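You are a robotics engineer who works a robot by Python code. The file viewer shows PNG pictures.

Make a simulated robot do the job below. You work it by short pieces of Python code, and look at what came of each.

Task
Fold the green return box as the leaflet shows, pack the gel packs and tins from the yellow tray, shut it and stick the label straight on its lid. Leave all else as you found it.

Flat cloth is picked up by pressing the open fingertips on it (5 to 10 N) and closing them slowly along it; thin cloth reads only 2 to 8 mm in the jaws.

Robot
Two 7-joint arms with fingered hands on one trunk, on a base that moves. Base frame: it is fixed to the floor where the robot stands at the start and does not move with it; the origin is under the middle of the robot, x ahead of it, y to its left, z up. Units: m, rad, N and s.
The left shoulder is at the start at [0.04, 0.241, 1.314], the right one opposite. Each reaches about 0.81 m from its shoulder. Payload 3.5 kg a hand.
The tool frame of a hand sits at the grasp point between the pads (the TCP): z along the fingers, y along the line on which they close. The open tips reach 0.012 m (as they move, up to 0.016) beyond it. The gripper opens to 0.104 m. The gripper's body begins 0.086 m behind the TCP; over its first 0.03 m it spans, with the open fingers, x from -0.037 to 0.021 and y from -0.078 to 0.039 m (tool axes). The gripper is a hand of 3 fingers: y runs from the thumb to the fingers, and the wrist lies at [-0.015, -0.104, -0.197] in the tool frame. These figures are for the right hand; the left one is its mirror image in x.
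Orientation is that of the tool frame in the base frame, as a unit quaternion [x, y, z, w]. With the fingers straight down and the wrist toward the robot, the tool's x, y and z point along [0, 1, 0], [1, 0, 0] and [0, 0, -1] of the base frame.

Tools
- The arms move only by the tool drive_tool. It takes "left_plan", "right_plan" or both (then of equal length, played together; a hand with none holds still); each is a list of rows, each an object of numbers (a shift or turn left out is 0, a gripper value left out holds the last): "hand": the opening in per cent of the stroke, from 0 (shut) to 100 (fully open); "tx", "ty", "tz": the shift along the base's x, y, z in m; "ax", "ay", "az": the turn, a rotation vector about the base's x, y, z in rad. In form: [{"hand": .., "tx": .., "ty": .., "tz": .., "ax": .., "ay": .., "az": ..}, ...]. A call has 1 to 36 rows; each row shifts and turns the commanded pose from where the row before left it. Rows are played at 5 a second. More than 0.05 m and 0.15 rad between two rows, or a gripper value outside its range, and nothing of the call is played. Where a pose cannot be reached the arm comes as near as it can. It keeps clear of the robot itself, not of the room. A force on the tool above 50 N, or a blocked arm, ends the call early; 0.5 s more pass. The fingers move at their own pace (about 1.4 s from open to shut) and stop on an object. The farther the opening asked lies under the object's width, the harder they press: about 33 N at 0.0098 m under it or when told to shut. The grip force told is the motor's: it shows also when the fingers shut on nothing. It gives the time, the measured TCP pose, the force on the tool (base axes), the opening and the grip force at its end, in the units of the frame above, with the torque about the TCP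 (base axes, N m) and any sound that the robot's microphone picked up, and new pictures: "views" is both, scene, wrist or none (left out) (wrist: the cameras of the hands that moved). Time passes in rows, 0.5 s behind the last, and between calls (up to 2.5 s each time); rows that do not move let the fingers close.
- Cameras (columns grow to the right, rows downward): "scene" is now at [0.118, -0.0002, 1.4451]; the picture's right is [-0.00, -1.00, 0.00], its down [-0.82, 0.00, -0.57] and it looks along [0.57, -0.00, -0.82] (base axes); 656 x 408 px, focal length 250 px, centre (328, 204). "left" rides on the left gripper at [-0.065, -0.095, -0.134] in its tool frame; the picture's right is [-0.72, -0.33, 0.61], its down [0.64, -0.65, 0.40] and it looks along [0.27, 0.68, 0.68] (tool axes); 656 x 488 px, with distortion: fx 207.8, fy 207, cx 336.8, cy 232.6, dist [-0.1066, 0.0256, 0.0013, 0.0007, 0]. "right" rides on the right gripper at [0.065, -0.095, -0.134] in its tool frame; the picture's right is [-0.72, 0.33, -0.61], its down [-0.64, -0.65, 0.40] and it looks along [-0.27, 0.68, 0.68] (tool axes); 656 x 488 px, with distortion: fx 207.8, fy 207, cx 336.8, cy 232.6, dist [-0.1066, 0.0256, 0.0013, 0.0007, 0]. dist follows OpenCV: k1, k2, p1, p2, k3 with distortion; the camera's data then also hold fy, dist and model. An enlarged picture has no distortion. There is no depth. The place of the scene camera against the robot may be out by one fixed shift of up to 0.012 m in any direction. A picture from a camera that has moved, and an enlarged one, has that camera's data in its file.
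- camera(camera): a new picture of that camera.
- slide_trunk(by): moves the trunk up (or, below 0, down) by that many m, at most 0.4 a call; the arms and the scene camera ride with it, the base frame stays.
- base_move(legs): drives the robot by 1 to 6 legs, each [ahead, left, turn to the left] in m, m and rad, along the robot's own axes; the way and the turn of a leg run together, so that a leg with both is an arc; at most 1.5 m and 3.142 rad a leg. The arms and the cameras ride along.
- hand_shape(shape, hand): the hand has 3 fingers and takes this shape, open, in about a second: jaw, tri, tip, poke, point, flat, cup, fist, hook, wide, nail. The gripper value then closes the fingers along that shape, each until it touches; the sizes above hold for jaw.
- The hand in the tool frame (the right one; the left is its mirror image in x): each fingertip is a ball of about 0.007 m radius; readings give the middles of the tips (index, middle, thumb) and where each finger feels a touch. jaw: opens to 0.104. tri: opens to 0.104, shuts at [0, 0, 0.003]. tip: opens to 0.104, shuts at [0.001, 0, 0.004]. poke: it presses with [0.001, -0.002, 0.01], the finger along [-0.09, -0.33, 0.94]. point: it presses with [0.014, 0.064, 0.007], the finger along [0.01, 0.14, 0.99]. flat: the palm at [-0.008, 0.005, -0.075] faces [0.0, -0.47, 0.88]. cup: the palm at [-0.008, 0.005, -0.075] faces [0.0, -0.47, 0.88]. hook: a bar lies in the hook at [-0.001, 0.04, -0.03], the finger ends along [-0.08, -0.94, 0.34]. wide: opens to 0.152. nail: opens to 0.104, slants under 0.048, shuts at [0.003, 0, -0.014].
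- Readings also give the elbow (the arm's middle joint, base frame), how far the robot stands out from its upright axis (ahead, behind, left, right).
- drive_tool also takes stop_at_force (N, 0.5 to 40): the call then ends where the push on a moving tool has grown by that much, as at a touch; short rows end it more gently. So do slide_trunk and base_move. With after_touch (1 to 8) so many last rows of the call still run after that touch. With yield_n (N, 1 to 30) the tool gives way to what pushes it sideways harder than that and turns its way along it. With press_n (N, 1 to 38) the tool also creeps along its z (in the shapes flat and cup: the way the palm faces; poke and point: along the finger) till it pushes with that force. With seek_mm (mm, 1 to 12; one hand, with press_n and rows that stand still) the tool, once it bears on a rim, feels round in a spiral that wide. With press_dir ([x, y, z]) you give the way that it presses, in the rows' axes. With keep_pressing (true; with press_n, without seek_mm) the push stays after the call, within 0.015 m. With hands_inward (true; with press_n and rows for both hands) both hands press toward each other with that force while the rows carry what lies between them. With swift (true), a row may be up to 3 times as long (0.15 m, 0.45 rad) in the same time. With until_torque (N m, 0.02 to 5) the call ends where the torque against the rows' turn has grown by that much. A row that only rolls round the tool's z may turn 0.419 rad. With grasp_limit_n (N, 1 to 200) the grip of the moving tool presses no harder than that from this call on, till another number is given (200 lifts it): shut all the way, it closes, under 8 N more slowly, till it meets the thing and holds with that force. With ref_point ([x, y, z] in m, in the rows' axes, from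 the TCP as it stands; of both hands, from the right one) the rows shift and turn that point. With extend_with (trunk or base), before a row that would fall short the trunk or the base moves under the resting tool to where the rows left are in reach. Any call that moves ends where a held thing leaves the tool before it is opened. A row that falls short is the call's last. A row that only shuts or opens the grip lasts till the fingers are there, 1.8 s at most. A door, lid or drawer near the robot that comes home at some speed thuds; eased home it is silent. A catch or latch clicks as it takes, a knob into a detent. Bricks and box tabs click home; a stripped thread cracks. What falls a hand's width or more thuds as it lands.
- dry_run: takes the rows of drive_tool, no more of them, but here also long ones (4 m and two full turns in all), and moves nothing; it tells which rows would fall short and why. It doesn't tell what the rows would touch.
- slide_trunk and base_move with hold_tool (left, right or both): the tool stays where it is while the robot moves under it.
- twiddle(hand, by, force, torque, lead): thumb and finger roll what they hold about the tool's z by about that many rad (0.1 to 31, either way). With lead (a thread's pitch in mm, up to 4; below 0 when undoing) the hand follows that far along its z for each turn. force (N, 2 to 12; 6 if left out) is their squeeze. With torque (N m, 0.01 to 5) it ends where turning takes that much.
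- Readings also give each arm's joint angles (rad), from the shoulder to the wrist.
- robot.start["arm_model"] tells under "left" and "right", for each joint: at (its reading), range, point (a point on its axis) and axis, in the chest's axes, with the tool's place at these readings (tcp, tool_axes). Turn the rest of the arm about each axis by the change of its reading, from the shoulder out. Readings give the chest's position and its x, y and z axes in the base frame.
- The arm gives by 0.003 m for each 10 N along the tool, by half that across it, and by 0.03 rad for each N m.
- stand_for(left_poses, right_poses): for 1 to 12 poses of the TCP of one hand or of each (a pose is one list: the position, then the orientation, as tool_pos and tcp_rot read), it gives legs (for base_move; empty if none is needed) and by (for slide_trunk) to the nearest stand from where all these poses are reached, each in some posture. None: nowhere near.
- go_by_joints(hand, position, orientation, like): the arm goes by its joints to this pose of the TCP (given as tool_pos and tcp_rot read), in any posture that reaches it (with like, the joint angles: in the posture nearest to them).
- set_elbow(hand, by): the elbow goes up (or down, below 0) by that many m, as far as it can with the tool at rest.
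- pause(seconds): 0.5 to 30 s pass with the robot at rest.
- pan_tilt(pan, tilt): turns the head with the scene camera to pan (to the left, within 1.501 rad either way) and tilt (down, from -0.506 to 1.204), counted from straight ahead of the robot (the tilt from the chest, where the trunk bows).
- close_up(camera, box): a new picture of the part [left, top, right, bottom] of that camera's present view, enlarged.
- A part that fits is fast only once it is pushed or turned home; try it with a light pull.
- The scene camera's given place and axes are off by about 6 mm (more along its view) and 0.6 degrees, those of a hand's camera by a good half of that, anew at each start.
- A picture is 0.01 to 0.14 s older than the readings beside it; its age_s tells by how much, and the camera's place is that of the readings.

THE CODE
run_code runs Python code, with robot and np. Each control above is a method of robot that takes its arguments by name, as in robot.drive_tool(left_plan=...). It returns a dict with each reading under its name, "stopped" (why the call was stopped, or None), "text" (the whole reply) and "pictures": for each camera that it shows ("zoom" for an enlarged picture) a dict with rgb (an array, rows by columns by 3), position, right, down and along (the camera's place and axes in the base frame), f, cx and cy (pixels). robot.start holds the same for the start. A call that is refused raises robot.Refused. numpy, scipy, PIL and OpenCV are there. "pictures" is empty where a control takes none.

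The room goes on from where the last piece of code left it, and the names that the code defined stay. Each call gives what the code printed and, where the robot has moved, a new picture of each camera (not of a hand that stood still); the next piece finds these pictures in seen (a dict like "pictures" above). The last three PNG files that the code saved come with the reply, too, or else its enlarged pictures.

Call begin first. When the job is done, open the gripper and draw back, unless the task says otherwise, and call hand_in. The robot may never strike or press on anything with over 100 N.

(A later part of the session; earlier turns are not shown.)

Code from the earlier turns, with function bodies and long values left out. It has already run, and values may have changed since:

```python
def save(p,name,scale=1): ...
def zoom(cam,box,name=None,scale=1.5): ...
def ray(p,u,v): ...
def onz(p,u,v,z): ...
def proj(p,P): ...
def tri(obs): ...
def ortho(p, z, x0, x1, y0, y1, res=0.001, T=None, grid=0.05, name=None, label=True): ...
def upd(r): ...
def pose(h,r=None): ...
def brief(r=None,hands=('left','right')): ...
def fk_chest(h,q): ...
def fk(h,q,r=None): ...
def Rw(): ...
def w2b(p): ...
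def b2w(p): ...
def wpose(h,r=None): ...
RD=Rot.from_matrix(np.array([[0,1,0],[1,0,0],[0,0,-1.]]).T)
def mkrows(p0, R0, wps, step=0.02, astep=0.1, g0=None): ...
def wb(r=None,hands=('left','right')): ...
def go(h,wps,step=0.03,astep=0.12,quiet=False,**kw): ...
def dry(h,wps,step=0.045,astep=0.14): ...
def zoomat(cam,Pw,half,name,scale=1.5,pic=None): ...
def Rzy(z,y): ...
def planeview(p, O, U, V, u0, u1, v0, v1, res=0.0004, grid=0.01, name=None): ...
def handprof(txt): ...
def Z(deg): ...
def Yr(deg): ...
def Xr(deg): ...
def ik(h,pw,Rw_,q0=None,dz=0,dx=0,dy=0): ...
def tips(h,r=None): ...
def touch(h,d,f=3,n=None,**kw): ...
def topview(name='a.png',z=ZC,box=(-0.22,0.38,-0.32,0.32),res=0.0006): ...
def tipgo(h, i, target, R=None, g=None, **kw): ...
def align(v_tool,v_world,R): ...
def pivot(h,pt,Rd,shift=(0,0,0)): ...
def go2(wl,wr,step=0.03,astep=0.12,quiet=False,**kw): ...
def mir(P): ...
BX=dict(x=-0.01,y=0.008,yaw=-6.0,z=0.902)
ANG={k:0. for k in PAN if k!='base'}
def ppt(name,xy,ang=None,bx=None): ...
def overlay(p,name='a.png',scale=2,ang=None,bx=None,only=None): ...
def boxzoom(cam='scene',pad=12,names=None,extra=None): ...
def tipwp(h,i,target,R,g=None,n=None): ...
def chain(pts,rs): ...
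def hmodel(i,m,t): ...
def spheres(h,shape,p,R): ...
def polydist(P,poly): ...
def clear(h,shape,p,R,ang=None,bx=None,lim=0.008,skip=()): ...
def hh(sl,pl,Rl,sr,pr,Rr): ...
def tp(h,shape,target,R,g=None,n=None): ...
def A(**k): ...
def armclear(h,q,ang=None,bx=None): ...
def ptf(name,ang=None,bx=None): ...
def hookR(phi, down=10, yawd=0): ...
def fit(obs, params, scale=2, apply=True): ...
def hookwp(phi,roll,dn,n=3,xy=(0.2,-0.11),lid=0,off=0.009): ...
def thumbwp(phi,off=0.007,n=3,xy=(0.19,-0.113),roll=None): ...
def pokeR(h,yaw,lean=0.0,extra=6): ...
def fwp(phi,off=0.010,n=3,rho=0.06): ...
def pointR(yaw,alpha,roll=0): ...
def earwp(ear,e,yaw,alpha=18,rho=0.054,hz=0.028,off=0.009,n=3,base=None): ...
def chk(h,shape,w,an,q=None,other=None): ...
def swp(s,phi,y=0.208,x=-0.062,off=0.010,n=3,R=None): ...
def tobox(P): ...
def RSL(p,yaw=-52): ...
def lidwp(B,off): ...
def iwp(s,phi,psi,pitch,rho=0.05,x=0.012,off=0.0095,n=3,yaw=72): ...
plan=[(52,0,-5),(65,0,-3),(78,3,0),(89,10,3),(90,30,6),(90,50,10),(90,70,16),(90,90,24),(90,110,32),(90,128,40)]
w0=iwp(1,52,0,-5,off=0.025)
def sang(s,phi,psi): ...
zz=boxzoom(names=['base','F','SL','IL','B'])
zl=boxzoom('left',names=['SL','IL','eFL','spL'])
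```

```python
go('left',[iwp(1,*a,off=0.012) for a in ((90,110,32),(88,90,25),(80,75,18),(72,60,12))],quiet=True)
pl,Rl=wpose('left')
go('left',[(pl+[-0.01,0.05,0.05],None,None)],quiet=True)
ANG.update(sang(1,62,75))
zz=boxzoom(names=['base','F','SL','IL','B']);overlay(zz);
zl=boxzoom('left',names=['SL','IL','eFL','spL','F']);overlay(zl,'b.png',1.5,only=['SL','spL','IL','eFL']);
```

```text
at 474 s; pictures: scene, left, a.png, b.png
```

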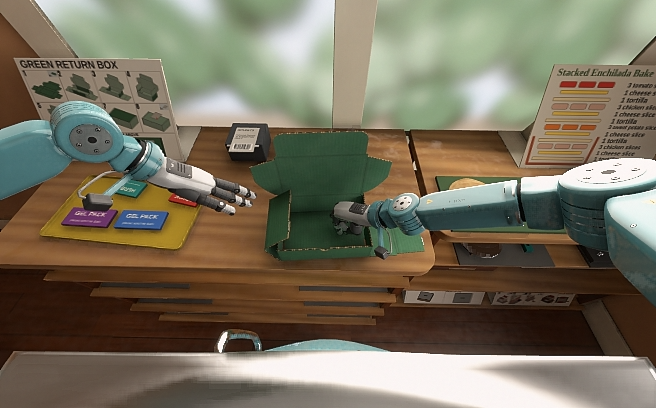

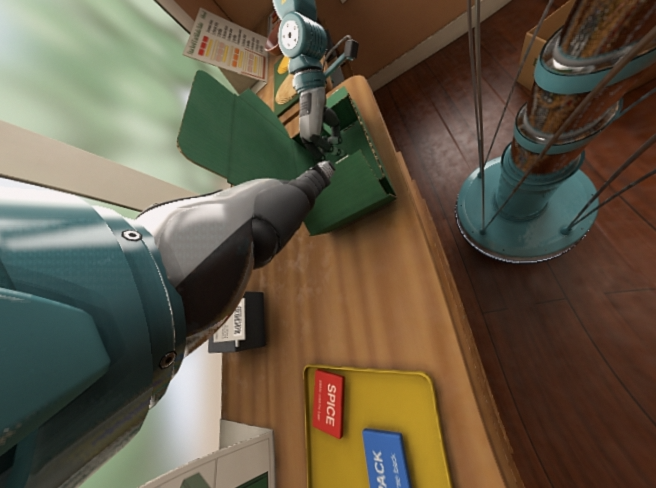

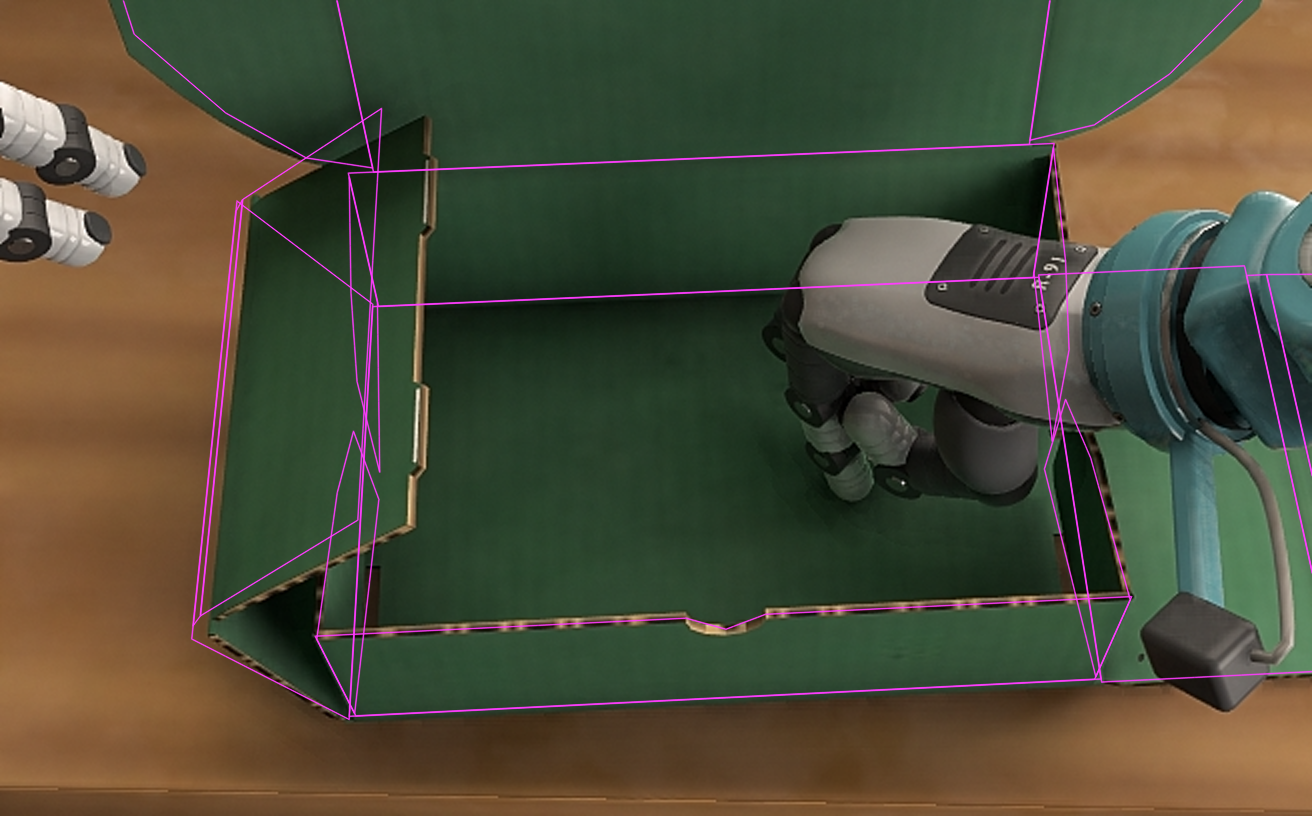

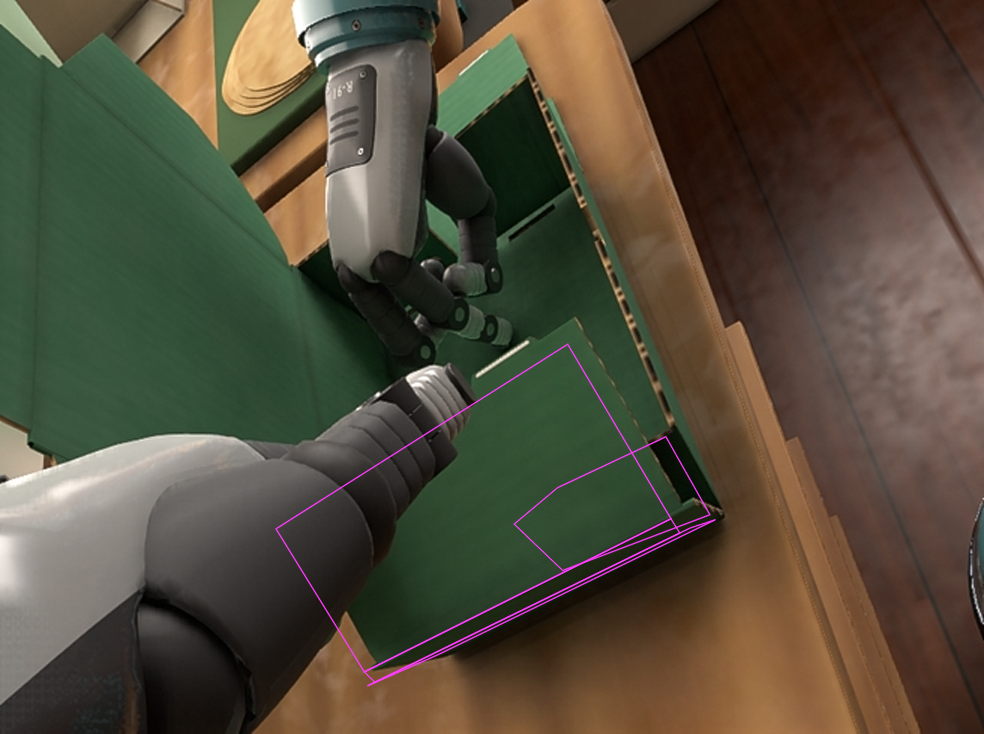

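```python
ANG.update(sang(1,66,82))
def pinchwp(s,phi,psi,ht,rho=0.052,x=0.0,foff=0.0095,toff=0.0095,n=3,thumb=None):
    n_='L' if s==1 else 'R';an=sang(s,phi,psi)
    Fp=ppt('I'+n_,[x,s*(0.194+rho),-foff],an)
    T=ppt('S'+n_,[x,s*(0.115+ht),-toff],an) if thumb is None else ppt('base',[x,s*(0.115-thumb[0]),thumb[1]])
    y=Fp-T;D=np.linalg.norm(y);y/=D
    R=Rzy(np.array([0,0,-1.])-y*(-y[2]),y)
    g=float(np.clip((D-0.0145)/0.104*100,0,100))
    return ((Fp+T)/2-R.apply([0,0,0.0035]),R,g,n)
PP=[pinchwp(1,66,82,0,foff=0.03,thumb=(-0.085,0.075)),pinchwp(1,66,82,0,thumb=(-0.07,0.06)),pinchwp(1,78,85,0,thumb=(-0.045,0.055)),pinchwp(1,89,92,0,thumb=(-0.02,0.052))]
PA=[(66,82),(66,82),(78,85),(89,92)]
for psi,ht in ((105,0.05),(120,0.046),(135,0.042),(148,0.037),(158,0.033),(167,0.029),(174,0.026),(181,0.024)):
    PP.append(pinchwp(1,90,psi,ht));PA.append((90,psi))
q=None
for w,(a,b) in zip(PP,PA):
    print(b,'g',round(w[2]),'z',w[1].apply([0,0,1]).round(2),end=' ');q=chk('left',('jaw',w[2]),w,sang(1,a,b),q,'poke')
```

```text
82 g 83 z [ 0.03 -0.49 -0.87] [-0.052  0.155  1.005] [ 0.53  0.73 -0.71  1.35  2.06 -1.15 -1.56] ikerr 0.0 0.0 |   | m3-i1:126
82 g 79 z [ 0.03 -0.49 -0.87] [-0.051  0.143  0.989] [ 0.53  0.68 -0.73  1.31  2.04 -1.13 -1.59] ikerr 0.0 0.0 | IL/i3:1 IL/m3:0  | m3-i1:113
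85 g 76 z [ 0.03 -0.47 -0.88] [-0.05   0.118  0.982] [ 0.54  0.64 -0.77  1.32  1.99 -1.08 -1.54] ikerr 0.0 0.0 | IL/i3:0 IL/m3:0  | m2-i1:88
92 g 66 z [ 0.02 -0.37 -0.93] [-0.048  0.096  0.973] [ 0.59  0.61 -0.85  1.38  1.84 -1.01 -1.39] ikerr 0.0 0.0 | IL/i3:0 IL/m3:0  | m2-i1:63
105 g 55 z [ 0.02 -0.27 -0.96] [-0.048  0.089  0.965] [ 0.64  0.6  -0.93  1.41  1.7  -0.98 -1.25] ikerr 0.0 0.0 | SL/t3:1 IL/i3:0 IL/m3:0  | m2-i1:57
120 g 50 z [ 0.01 -0.12 -0.99] [-0.048  0.09   0.956] [ 0.7   0.59 -1.01  1.44  1.53 -0.99 -1.08] ikerr 0.0 0.0 | SL/t3:1 IL/i3:0 IL/m3:0  | m1-i1:52
135 g 44 z [-0.  0. -1.] [-0.048  0.092  0.947] [ 0.75  0.56 -1.07  1.45  1.4  -1.03 -0.95] ikerr 0.0 0.0 | SL/t2:6 SL/t3:0 IL/i3:-1 IL/m3:-1  | m1-i1:53
148 g 36 z [-0.    0.08 -1.  ] [-0.048  0.096  0.94 ] [ 0.77  0.54 -1.11  1.44  1.33 -1.06 -0.88] ikerr 0.0 0.0 | eFL/t3:8 eBL/t3:7 SL/t2:3 SL/t3:-1 spL/t2:7 IL/i3:-1 IL/m3:-1  | m1-i1:57
158 g 29 z [-0.01  0.13 -0.99] [-0.049  0.1    0.936] [ 0.79  0.53 -1.13  1.44  1.29 -1.08 -0.85] ikerr 0.0 0.0 | eFL/t3:7 eBL/t3:6 SL/t2:1 SL/t3:-2 spL/t2:5 IL/i3:-2 IL/m3:-2  | m1-m1:61
167 g 22 z [-0.01  0.15 -0.99] [-0.049  0.103  0.932] [ 0.79  0.53 -1.14  1.43  1.27 -1.08 -0.84] ikerr 0.0 0.0 | eFL/t3:6 eBL/t3:5 SL/t1:7 SL/t2:0 SL/t3:-3 spL/t1:7 spL/t2:5 IL/i3:-3 IL/m3:-3  | m1-m1:66
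174 g 17 z [-0.01  0.15 -0.99] [-0.049  0.106  0.929] [ 0.79  0.53 -1.14  1.42  1.27 -1.08 -0.85] ikerr 0.0 0.0 | eFL/i3:4 eFL/t2:8 eFL/t3:5 eBL/m3:4 eBL/t3:4 SL/t1:5 SL/t2:-1 SL/t3:-4 spL/t1:6 spL/t2:5 IL/i3:-4 IL/m3:-4  | m1-m1:72
181 g 11 z [-0.01  0.16 -0.99] [-0.049  0.109  0.927] [ 0.79  0.53 -1.15  1.42  1.26 -1.08 -0.85] ikerr 0.0 0.0 | eFL/i3:-3 eFL/t2:7 eFL/t3:4 eBL/i3:5 eBL/m3:-3 eBL/t2:7 eBL/t3:3 SL/i3:4 SL/m3:4 SL/t1:4 SL/t2:-2 SL/t3:-5 spL/t1:5 spL/t2:5 IL/i2:8 IL/i3:-5 IL/m3:-5 IL/t2:7 IL/t3:3  | palm-i1:75
at 474 s; pictures: none, as the robot has not moved
```

```python
go('left',[(PP[0][0]+[0,0.01,0.05],PP[0][1],None)],quiet=True)
upd(robot.hand_shape(shape='jaw',hand='left'))
go('left',[(None,None,PP[0][2],4),PP[0][:3]],step=0.015,quiet=True)
go('left',PP[1:7]+[(None,None,None,4)])
print(tobox(tips('left')))
ANG.update(sang(1,90,135))
zz=boxzoom(names=['base','F','SL','IL','B']);overlay(zz);
zr=boxzoom('right',names=['SL','IL','eFL','spL']);overlay(zr,'b.png',1.5,only=['SL','spL','IL','eFL']);
```

```text
left W [-0.0478  0.0926  0.9446] z [ 0. -0. -1.] y [ 0.07 -1.    0.  ] Fw [0.7 1.3 3.1] w 0.0444 gf 0.7 jaw q [0.932, 0.616, -1.372, 1.44, 1.581, -0.845, -0.935]
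  > left_mean force: [-0.57, 2.52, 3.76]
  > left_touch: [-, [0.0123, 0.0269, 0.0124], [-0.0003, -0.0239, 0.0031]]
  > right_mean force: [0.43, -0.69, 8.75]
  > right_touch: [[0.0062, -0.0081, 0.0064], -, -]
[[-0.0049  0.0649  0.0394]
 [ 0.0118  0.0658  0.0385]
 [ 0.0011  0.1259  0.0398]]
at 484 s; pictures: scene, left, a.png, b.png
```

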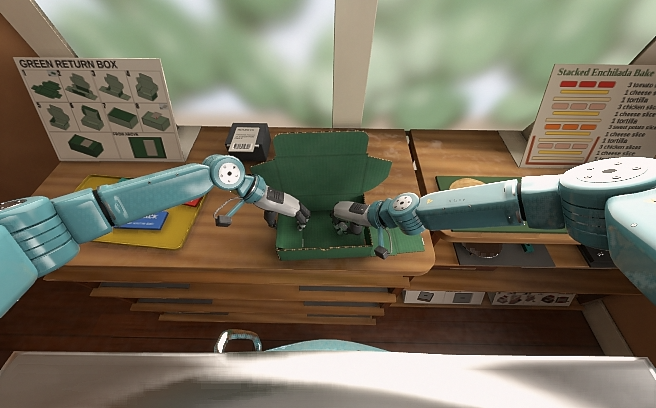

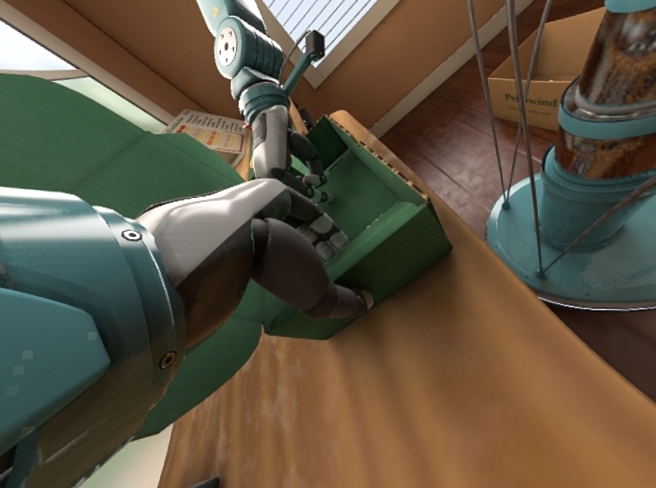

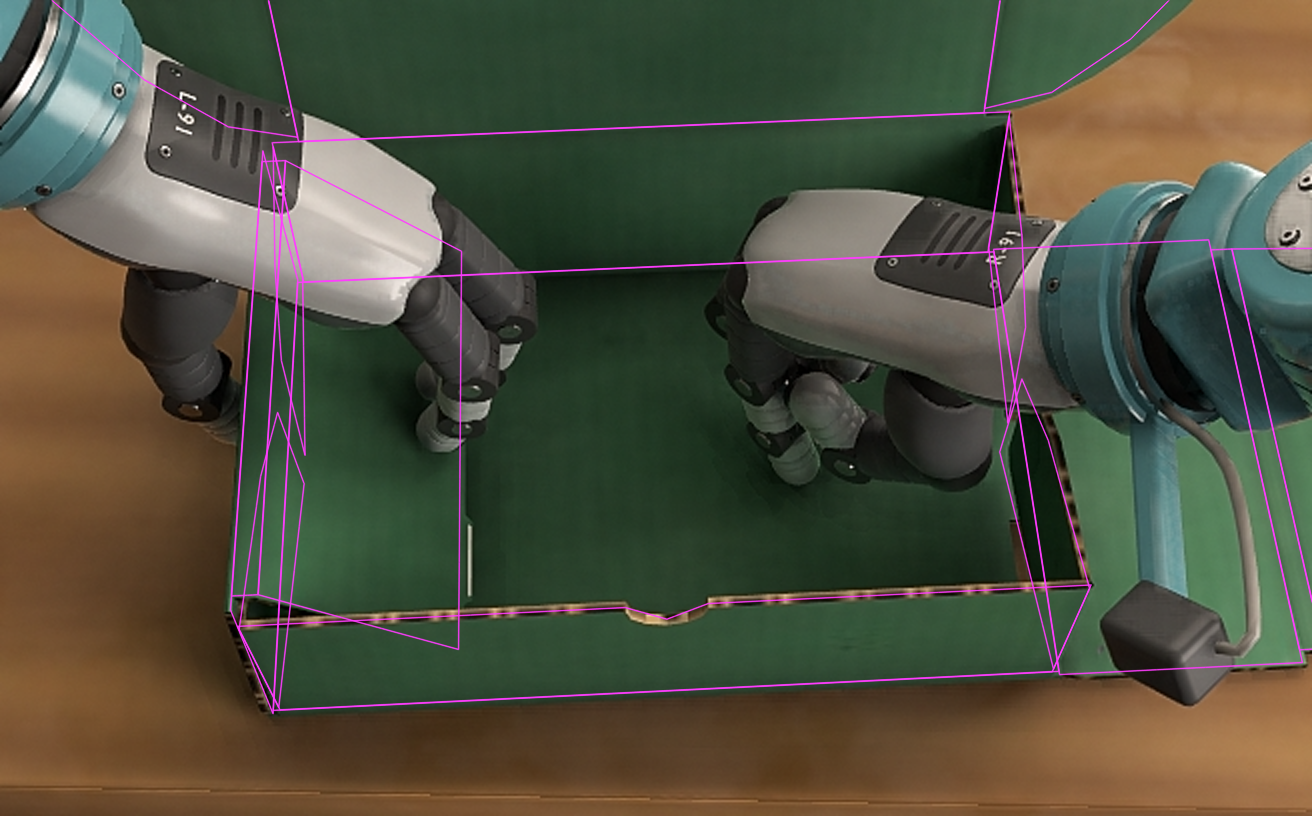

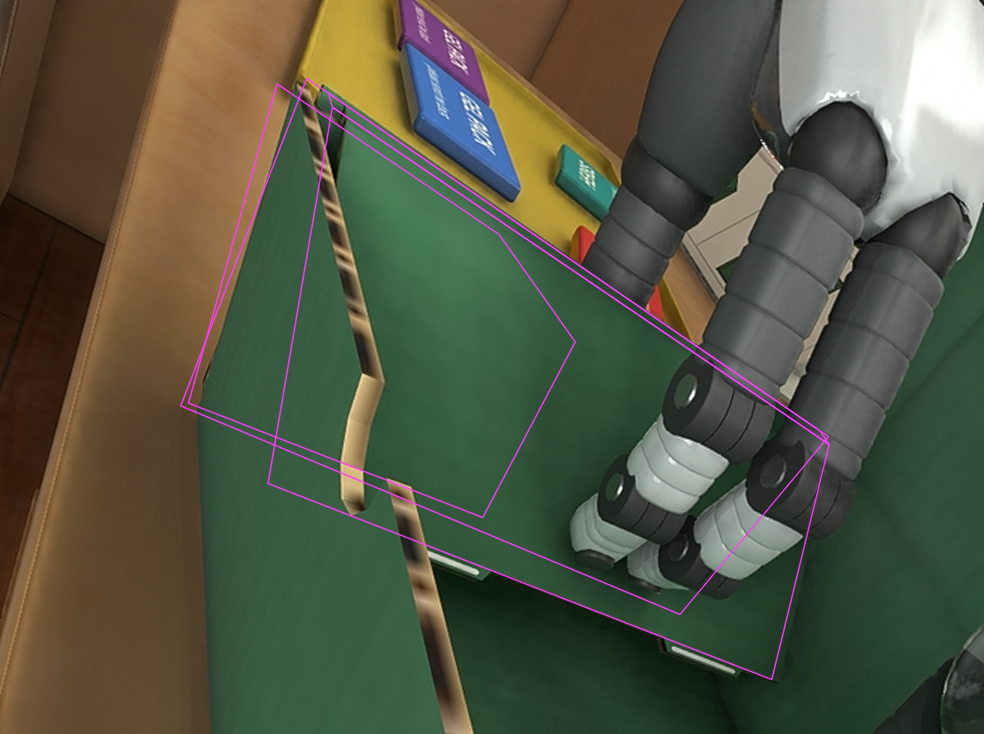

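```python
r=go('left',[w[:3]+(4,) for w in PP[7:10]]+[(None,None,None,4)])
print(tobox(tips('left')))
ANG.update(sang(1,90,165))
zz=boxzoom(names=['base','F','SL','IL','B']);overlay(zz);
zr=boxzoom('right',names=['SL','IL','eFL','spL']);save(zr,'b.png',1.5);
```

```text
left W [-0.0471  0.0996  0.9357] z [-0.01  0.15 -0.99] y [ 0.05 -0.99 -0.15] Fw [ 0.2 -5.   6.6] w 0.0252 gf 6.5 jaw q [0.986, 0.571, -1.442, 1.433, 1.445, -0.913, -0.794]
  > left_mean force: [1.99, -3.82, 6.39]
  > left_touch: [[-0.0057, 0.0144, 0.0048], [0.0112, 0.0164, 0.0071], [0.0001, -0.0087, 0.0011]]
  > right_mean force: [0.03, -0.96, 8.92]
  > right_touch: [[0.0052, -0.0082, 0.0065], -, -]
[[-0.0045  0.0828  0.0279]
 [ 0.0128  0.0827  0.0279]
 [ 0.0016  0.1178  0.0345]]
at 488 s; pictures: scene, left, a.png, b.png
```

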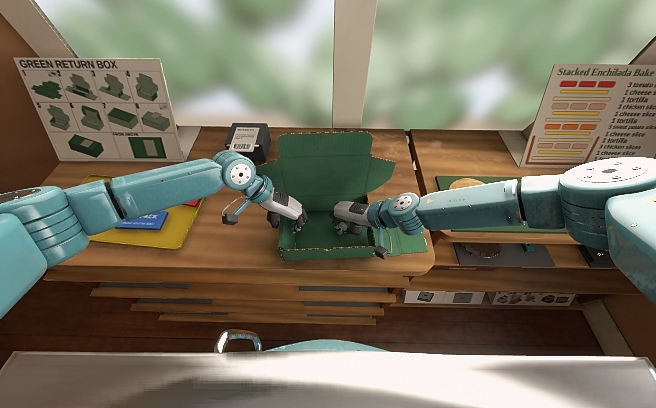

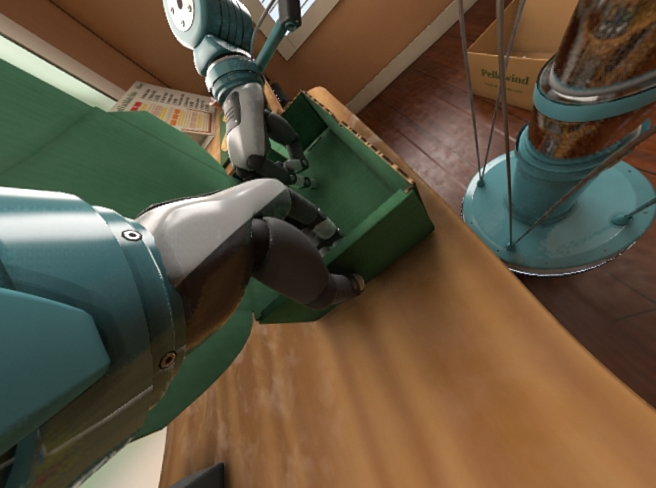

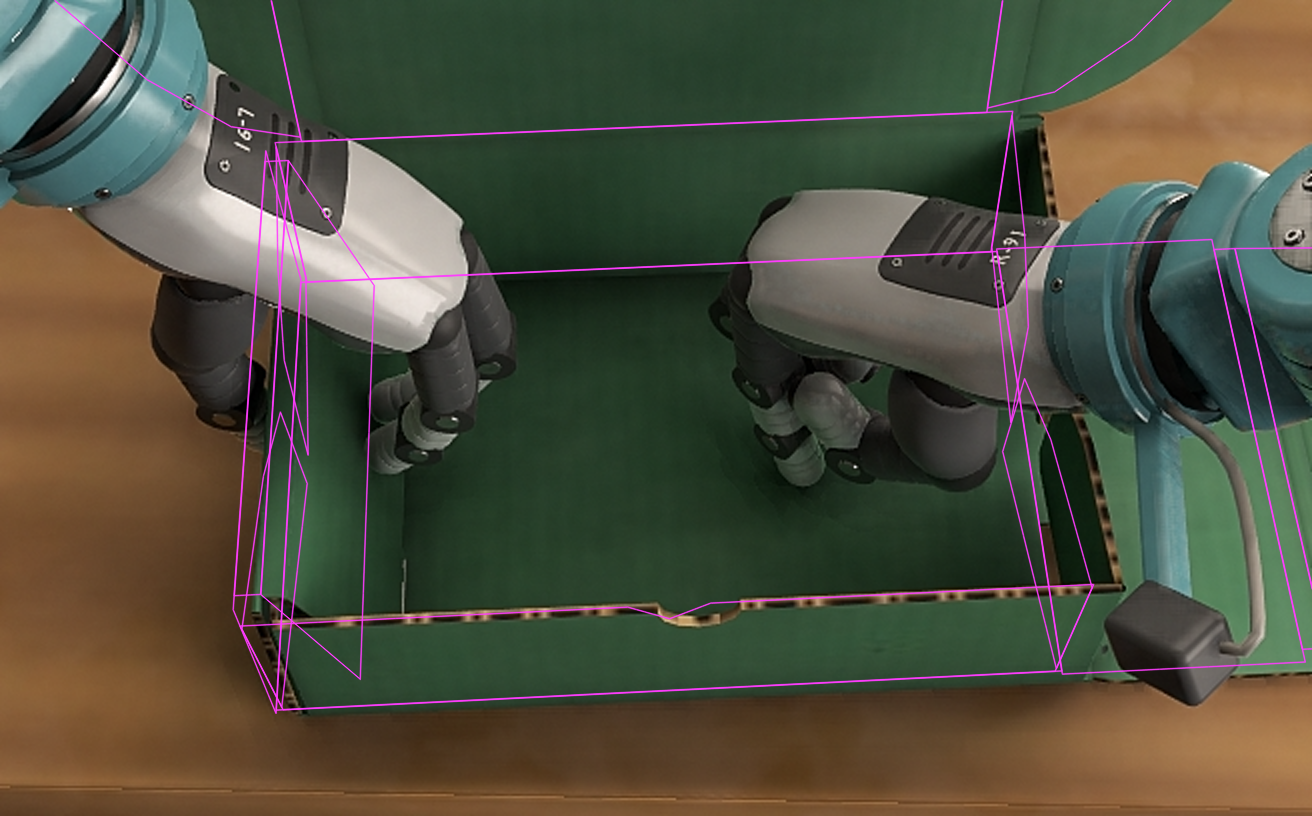

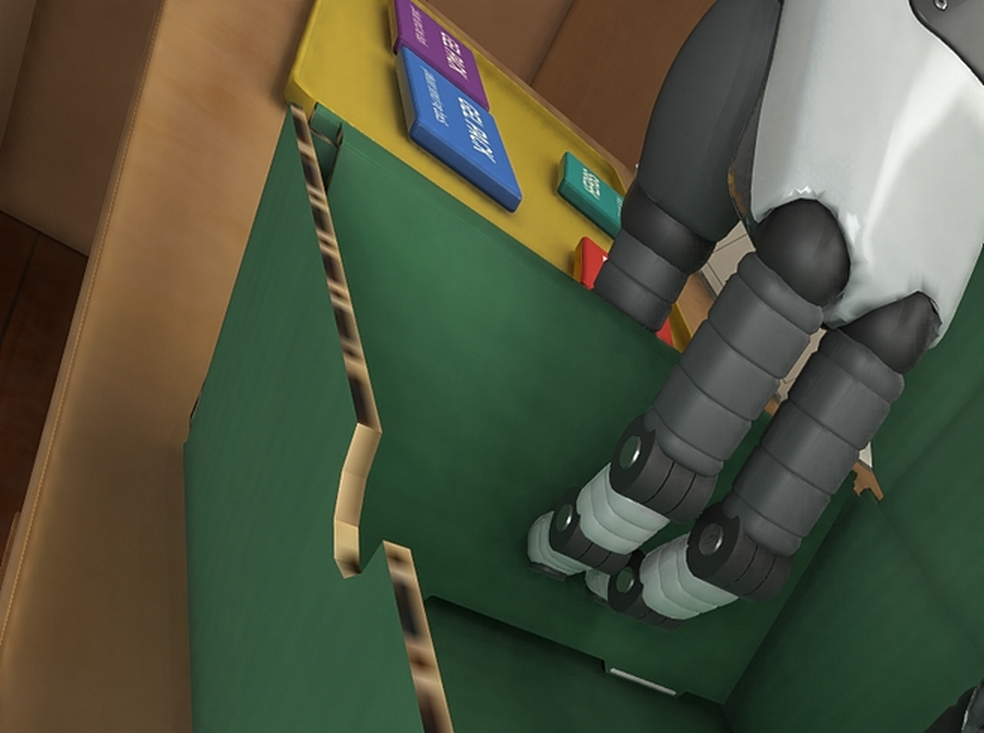

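```python
BX['y']-=0.0075
pl,Rl=wpose('left')
for g in (15,9):
    r=go('left',[(None,None,g,6)],yield_n=3)
    print(tobox(tips('left')))
ANG.update(sang(1,90,178))
zz=boxzoom(names=['base','F','SL','IL','B']);overlay(zz);
zr=boxzoom('right',names=['SL','IL','eFL','spL']);save(zr,'b.png',1.5);
```

```text
STOPPED: stopped in row 6 (left hand): the held thing left the tool; the commanded pose is now the measured one
left W [-0.049   0.1023  0.9349] z [-0.01  0.15 -0.99] y [ 0.06 -0.99 -0.15] Fw [-0.6 -0.5  0.3] w 0.0173 gf 0.1 jaw q [0.988, 0.569, -1.445, 1.433, 1.44, -0.92, -0.787]
  > left_mean force: [-0.6, 2.21, 1.67]
  > right_mean force: [0.2, -1.37, 8.19]
  > right_touch: [[0.0071, -0.0085, 0.0069], -, -]
  > heard: click, click, click, click
  > stopped in row 6 (left hand): the held thing left the tool; the commanded pose is now the measured one
[[-0.0052  0.0969  0.0271]
 [ 0.0104  0.0973  0.027 ]
 [ 0.0002  0.1294  0.0326]]
left W [-0.0484  0.1014  0.9344] z [-0.01  0.15 -0.99] y [ 0.06 -0.99 -0.15] Fw [-0.6  1.2  1.5] w 0.0108 gf 9.4 jaw q [0.986, 0.571, -1.443, 1.433, 1.44, -0.92, -0.787]
  > left_mean force: [-0.89, 1.5, 0.05]
  > left_touch: [[-0.0049, 0.0052, 0.0038], [0.011, 0.0052, 0.0041], [-0.0003, -0.0045, 0.001]]
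  > right_mean force: [0.21, -1.16, 8.54]
  > right_touch: [[0.0072, -0.0091, 0.0055], -, -]
[[-0.0056  0.102   0.0262]
 [ 0.0116  0.0994  0.0279]
 [ 0.0011  0.1218  0.0315]]
at 492 s; pictures: scene, left, a.png, b.png
```

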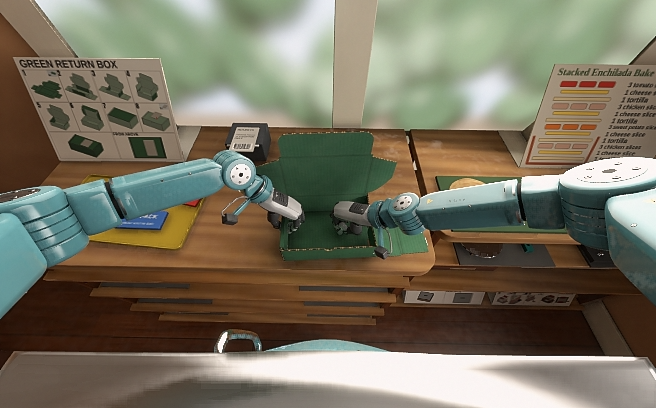

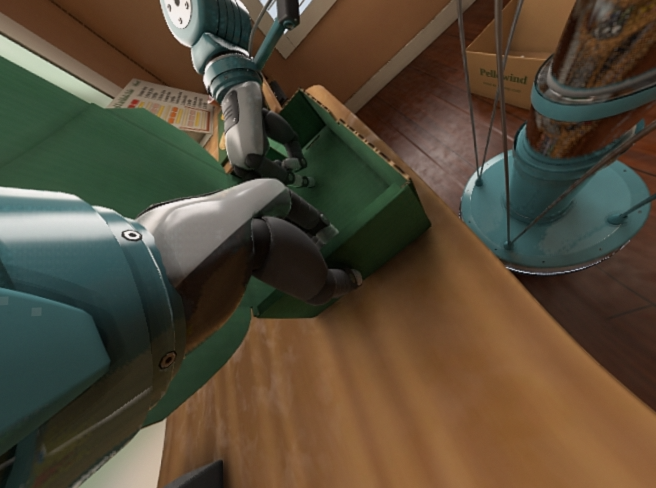

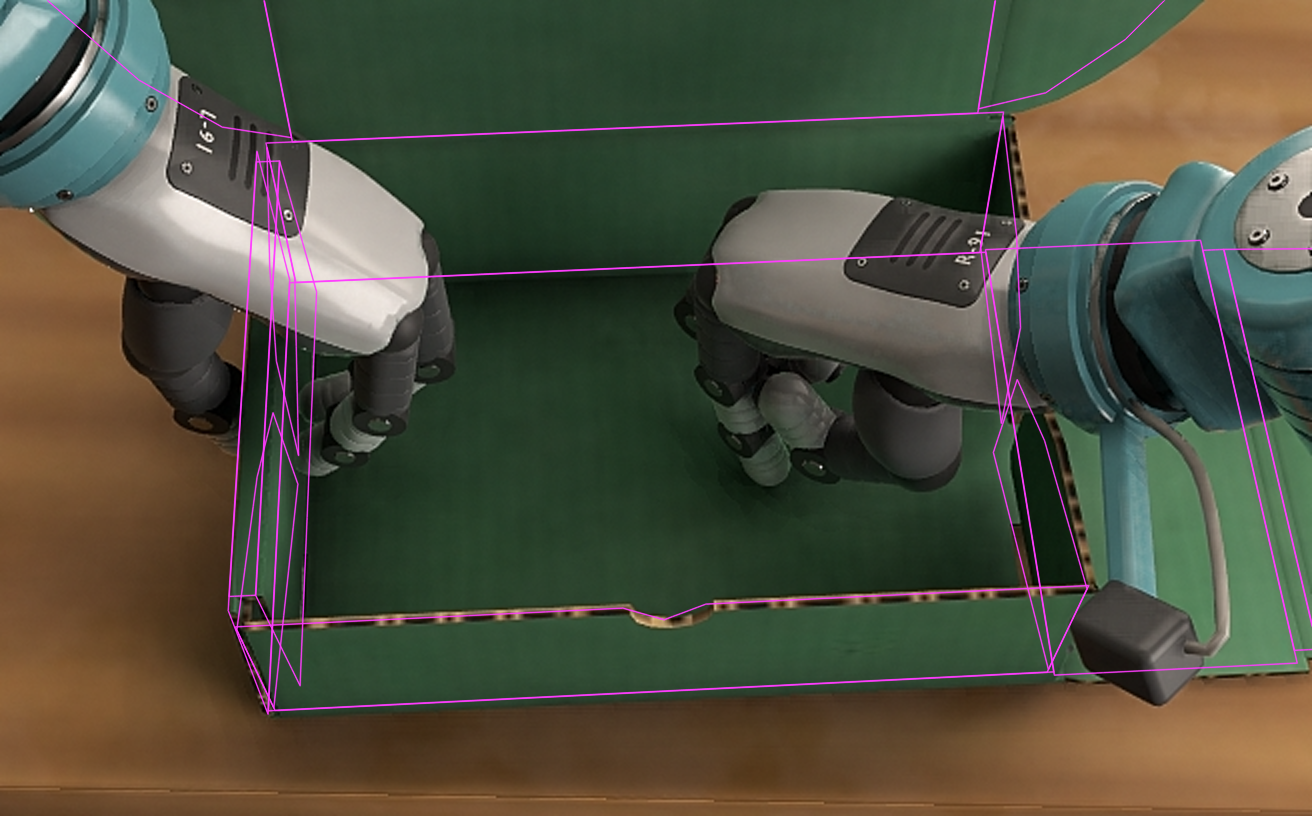

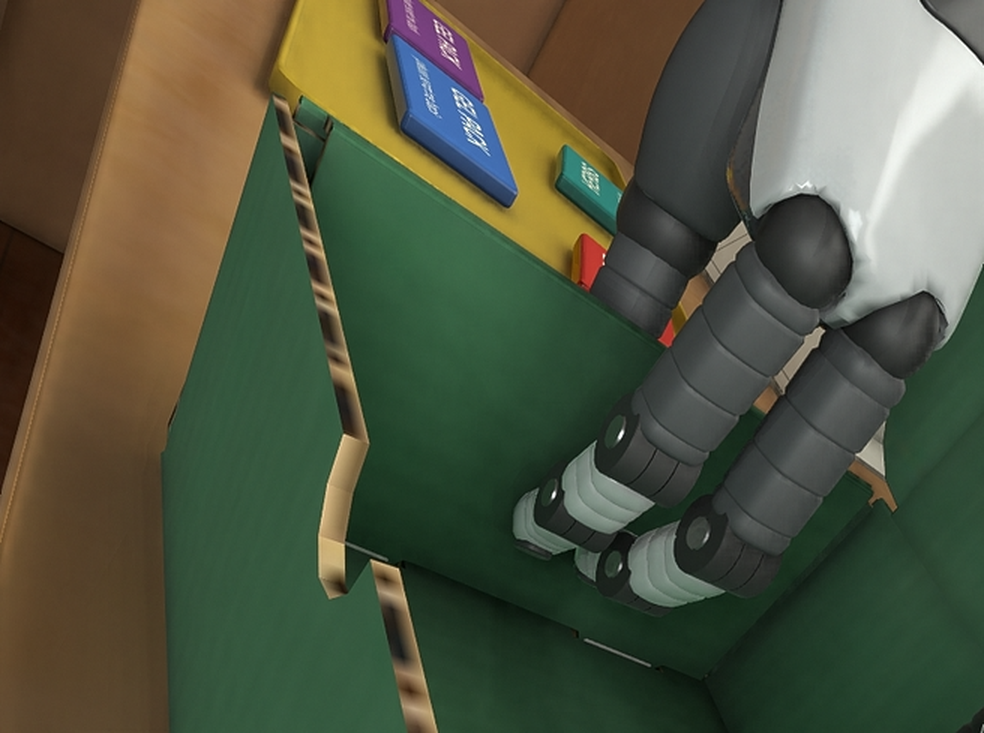

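```python
BX['y']-=0.0025
go('left',[(None,None,40,5)],quiet=True)
pl,Rl=wpose('left')
go('left',[(pl+[0,0,0.09],None,None),(pl+[-0.04,0.1,0.12],Z(-60)*RD,None)])
ANG.update(sang(1,90,180));ANG.update(eFL=90,eBL=90)
zz=boxzoom(names=['base','F','SL','IL','B']);overlay(zz);
zr=boxzoom('right',names=['SL','IL','eFL','spL']);save(zr,'b.png',1.5);
```

```text
left W [-0.0879  0.2005  1.0577] z [ 0.  0. -1.] y [ 0.5  -0.87 -0.  ] Fw [-0.1  0.1 -0.1] w 0.0402 gf 0.0 jaw q [0.984, 1.164, -1.302, 2.054, 1.365, -0.782, -0.246]
  > right_touch: [[0.006, -0.0079, 0.0071], -, -]
at 497 s; pictures: scene, left, a.png, b.png
```

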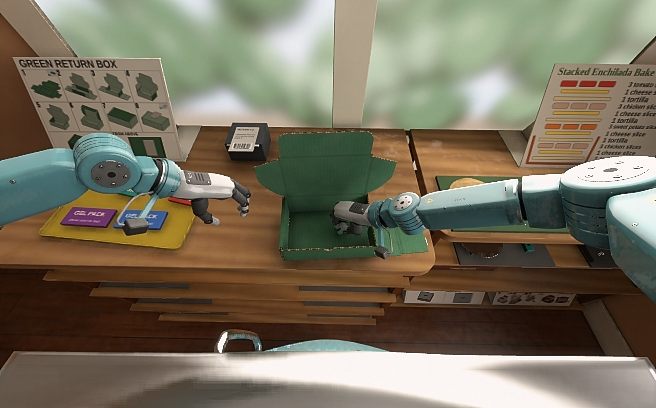

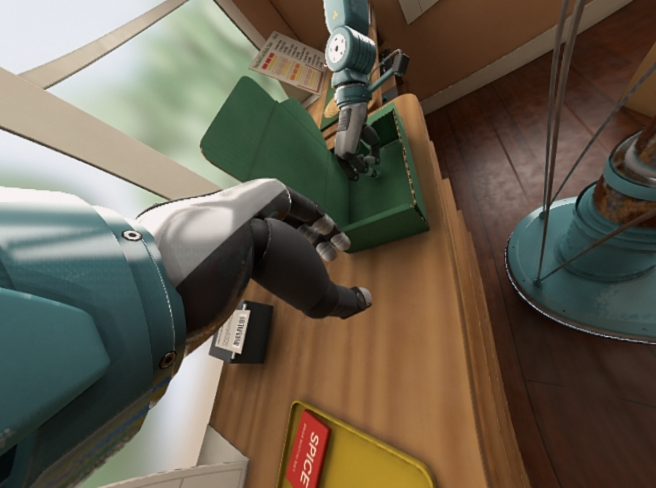

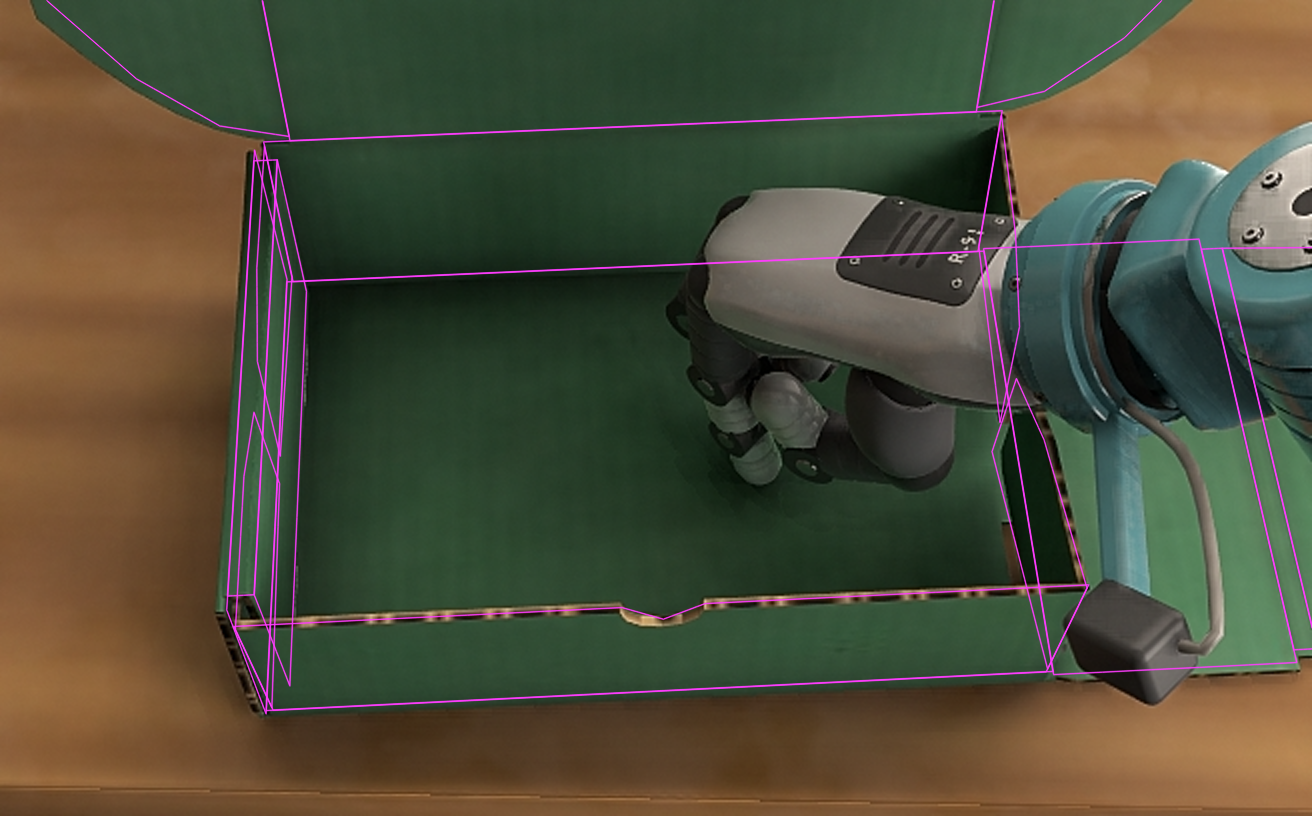

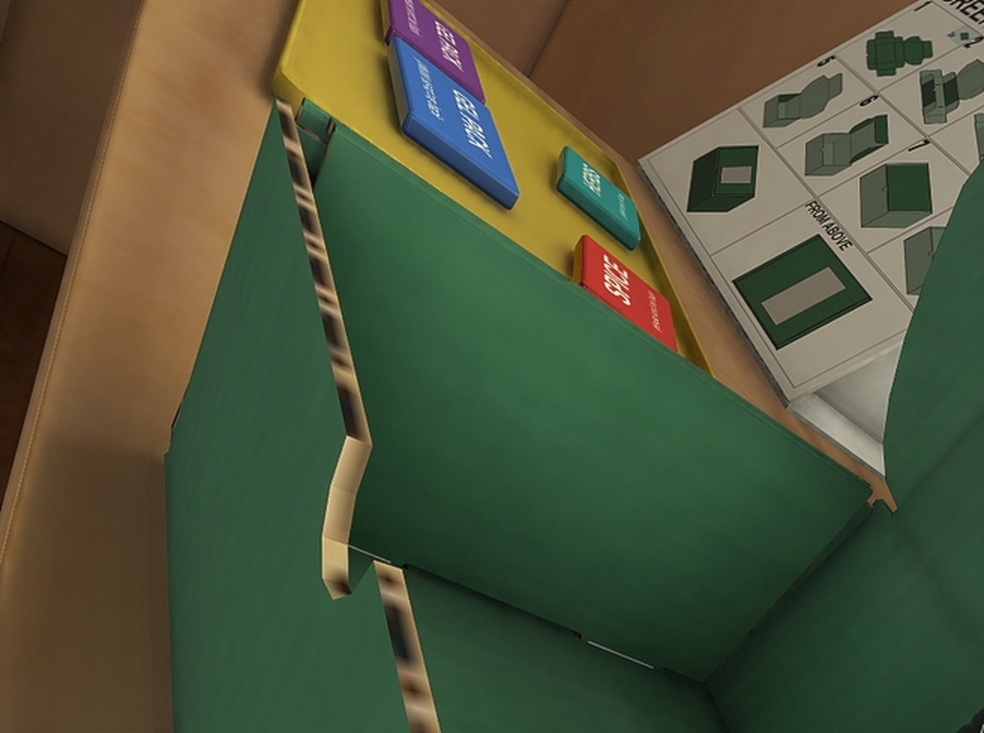

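```python
pr,Rr=wpose('right')
go('right',[(pr+[0,0,0.02],None,None,3),(pr+[0,0,0.12],None,None),([-0.1,-0.3,1.05],Z(55)*RD,None)])
ANG.update(B=87.5,SL=89)
zz=boxzoom();overlay(zz);
```

```text
right W [-0.0999 -0.3006  1.0474] z [-0.  0. -1.] y [ 0.57  0.82 -0.  ] Fw [-0.7  0.5  1.1] w 0.0001 gf 0.1 poke q [1.913, 1.3, -2.433, 2.049, 1.66, -0.417, -0.412]
at 501 s; pictures: scene, right, a.png
```

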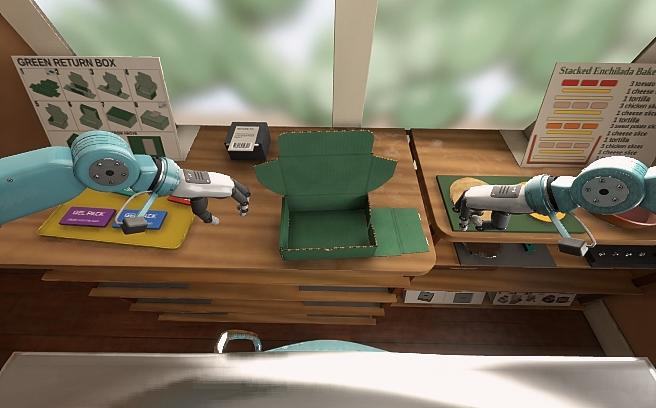

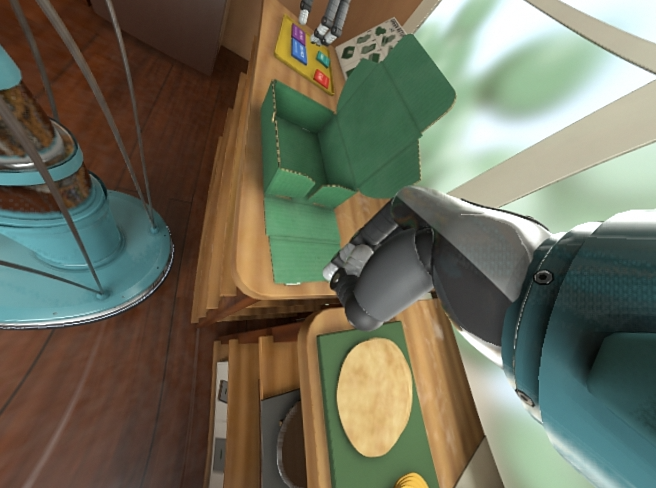

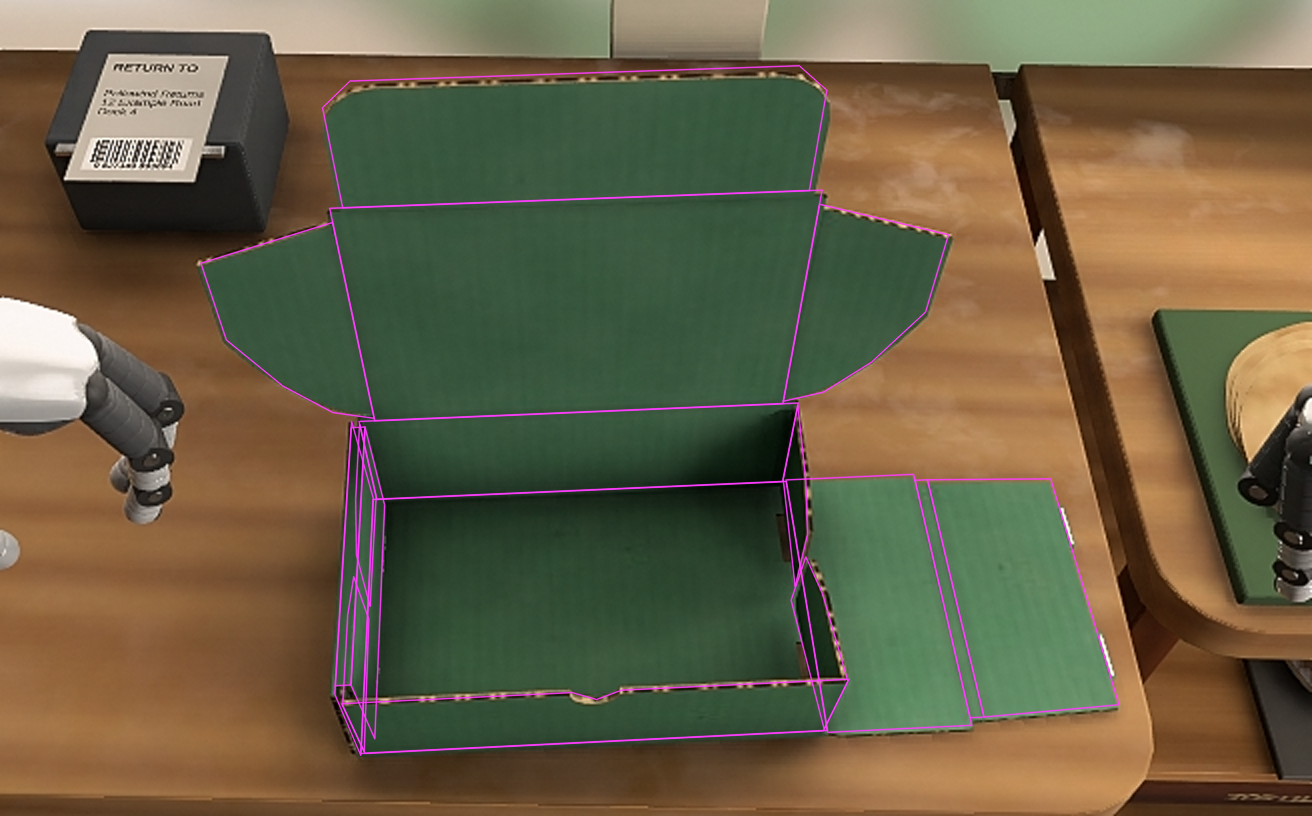

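```python
ANG['B']=88.3
def wallgrip(s,h=0.045,x=0.0,bx=None):
    # TCP pose that straddles the finished side wall
    bx=bx or BX
    return ppt('base',[x,s*0.1125,h],bx=bx),Z(bx['yaw']-s*90)*RD
def movebox(h,new,n=14):
    p,R=wpose(h);c0=np.array([BX['x'],BX['y'],0]);c1=np.array([new[0],new[1],0]);wps=[]
    for t in np.linspace(0,1,5)[1:]:
        Rd=Z((new[2]-BX['yaw'])*t);wps.append((c0+(c1-c0)*t+Rd.apply(p-c0),Rd*R,None,max(1,n//4)))
    r=go(h,wps+[(None,None,None,2)]);BX.update(x=new[0],y=new[1],yaw=new[2]);return r
pg,Rg=wallgrip(1)
go('left',[(pg+[0,0,0.07],Rg,35),(pg,Rg,35)],step=0.02,quiet=True)
go('left',[(None,None,4,6)],yield_n=3)
movebox('left',(-0.088,0.02,-8),n=20)
go('left',[(None,None,35,5)],quiet=True)
pl,Rl=wpose('left');go('left',[(pl+[0,0,0.08],None,None)],quiet=True)
zz=boxzoom();overlay(zz);
```

```text
left W [-0.051   0.1006  0.9461] z [-0. -0. -1.] y [ 0.07 -1.    0.  ] Fw [-0.7 -0.3 -0.7] w 0.0096 gf 18.7 jaw q [0.927, 0.648, -1.361, 1.475, 1.583, -0.853, -0.927]
  > left_mean force: [-0.11, 0.0, -0.08]
  > left_touch: [[-0.0058, 0.0062, 0.0031], [0.0117, 0.0065, 0.0031], [0.0, -0.0039, 0.0007]]
  > right_mean force: [0.02, 0.13, -0.09]
left W [-0.0738  0.1309  0.9469] z [-0. -0. -1.] y [-0.13 -0.99  0.  ] Fw [ 0.7 -1.1  0.5] w 0.0095 gf 18.0 jaw q [0.906, 0.712, -1.335, 1.494, 1.691, -0.974, -1.192]
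  > left_mean force: [0.49, 0.23, -0.37]
  > left_touch: [[-0.007, 0.0055, 0.0026], [0.01, 0.0052, 0.0025], [-0.0002, -0.0041, 0.002]]
  > right_mean force: [0.12, -0.01, 0.09]
at 514 s; pictures: scene, left, a.png
```

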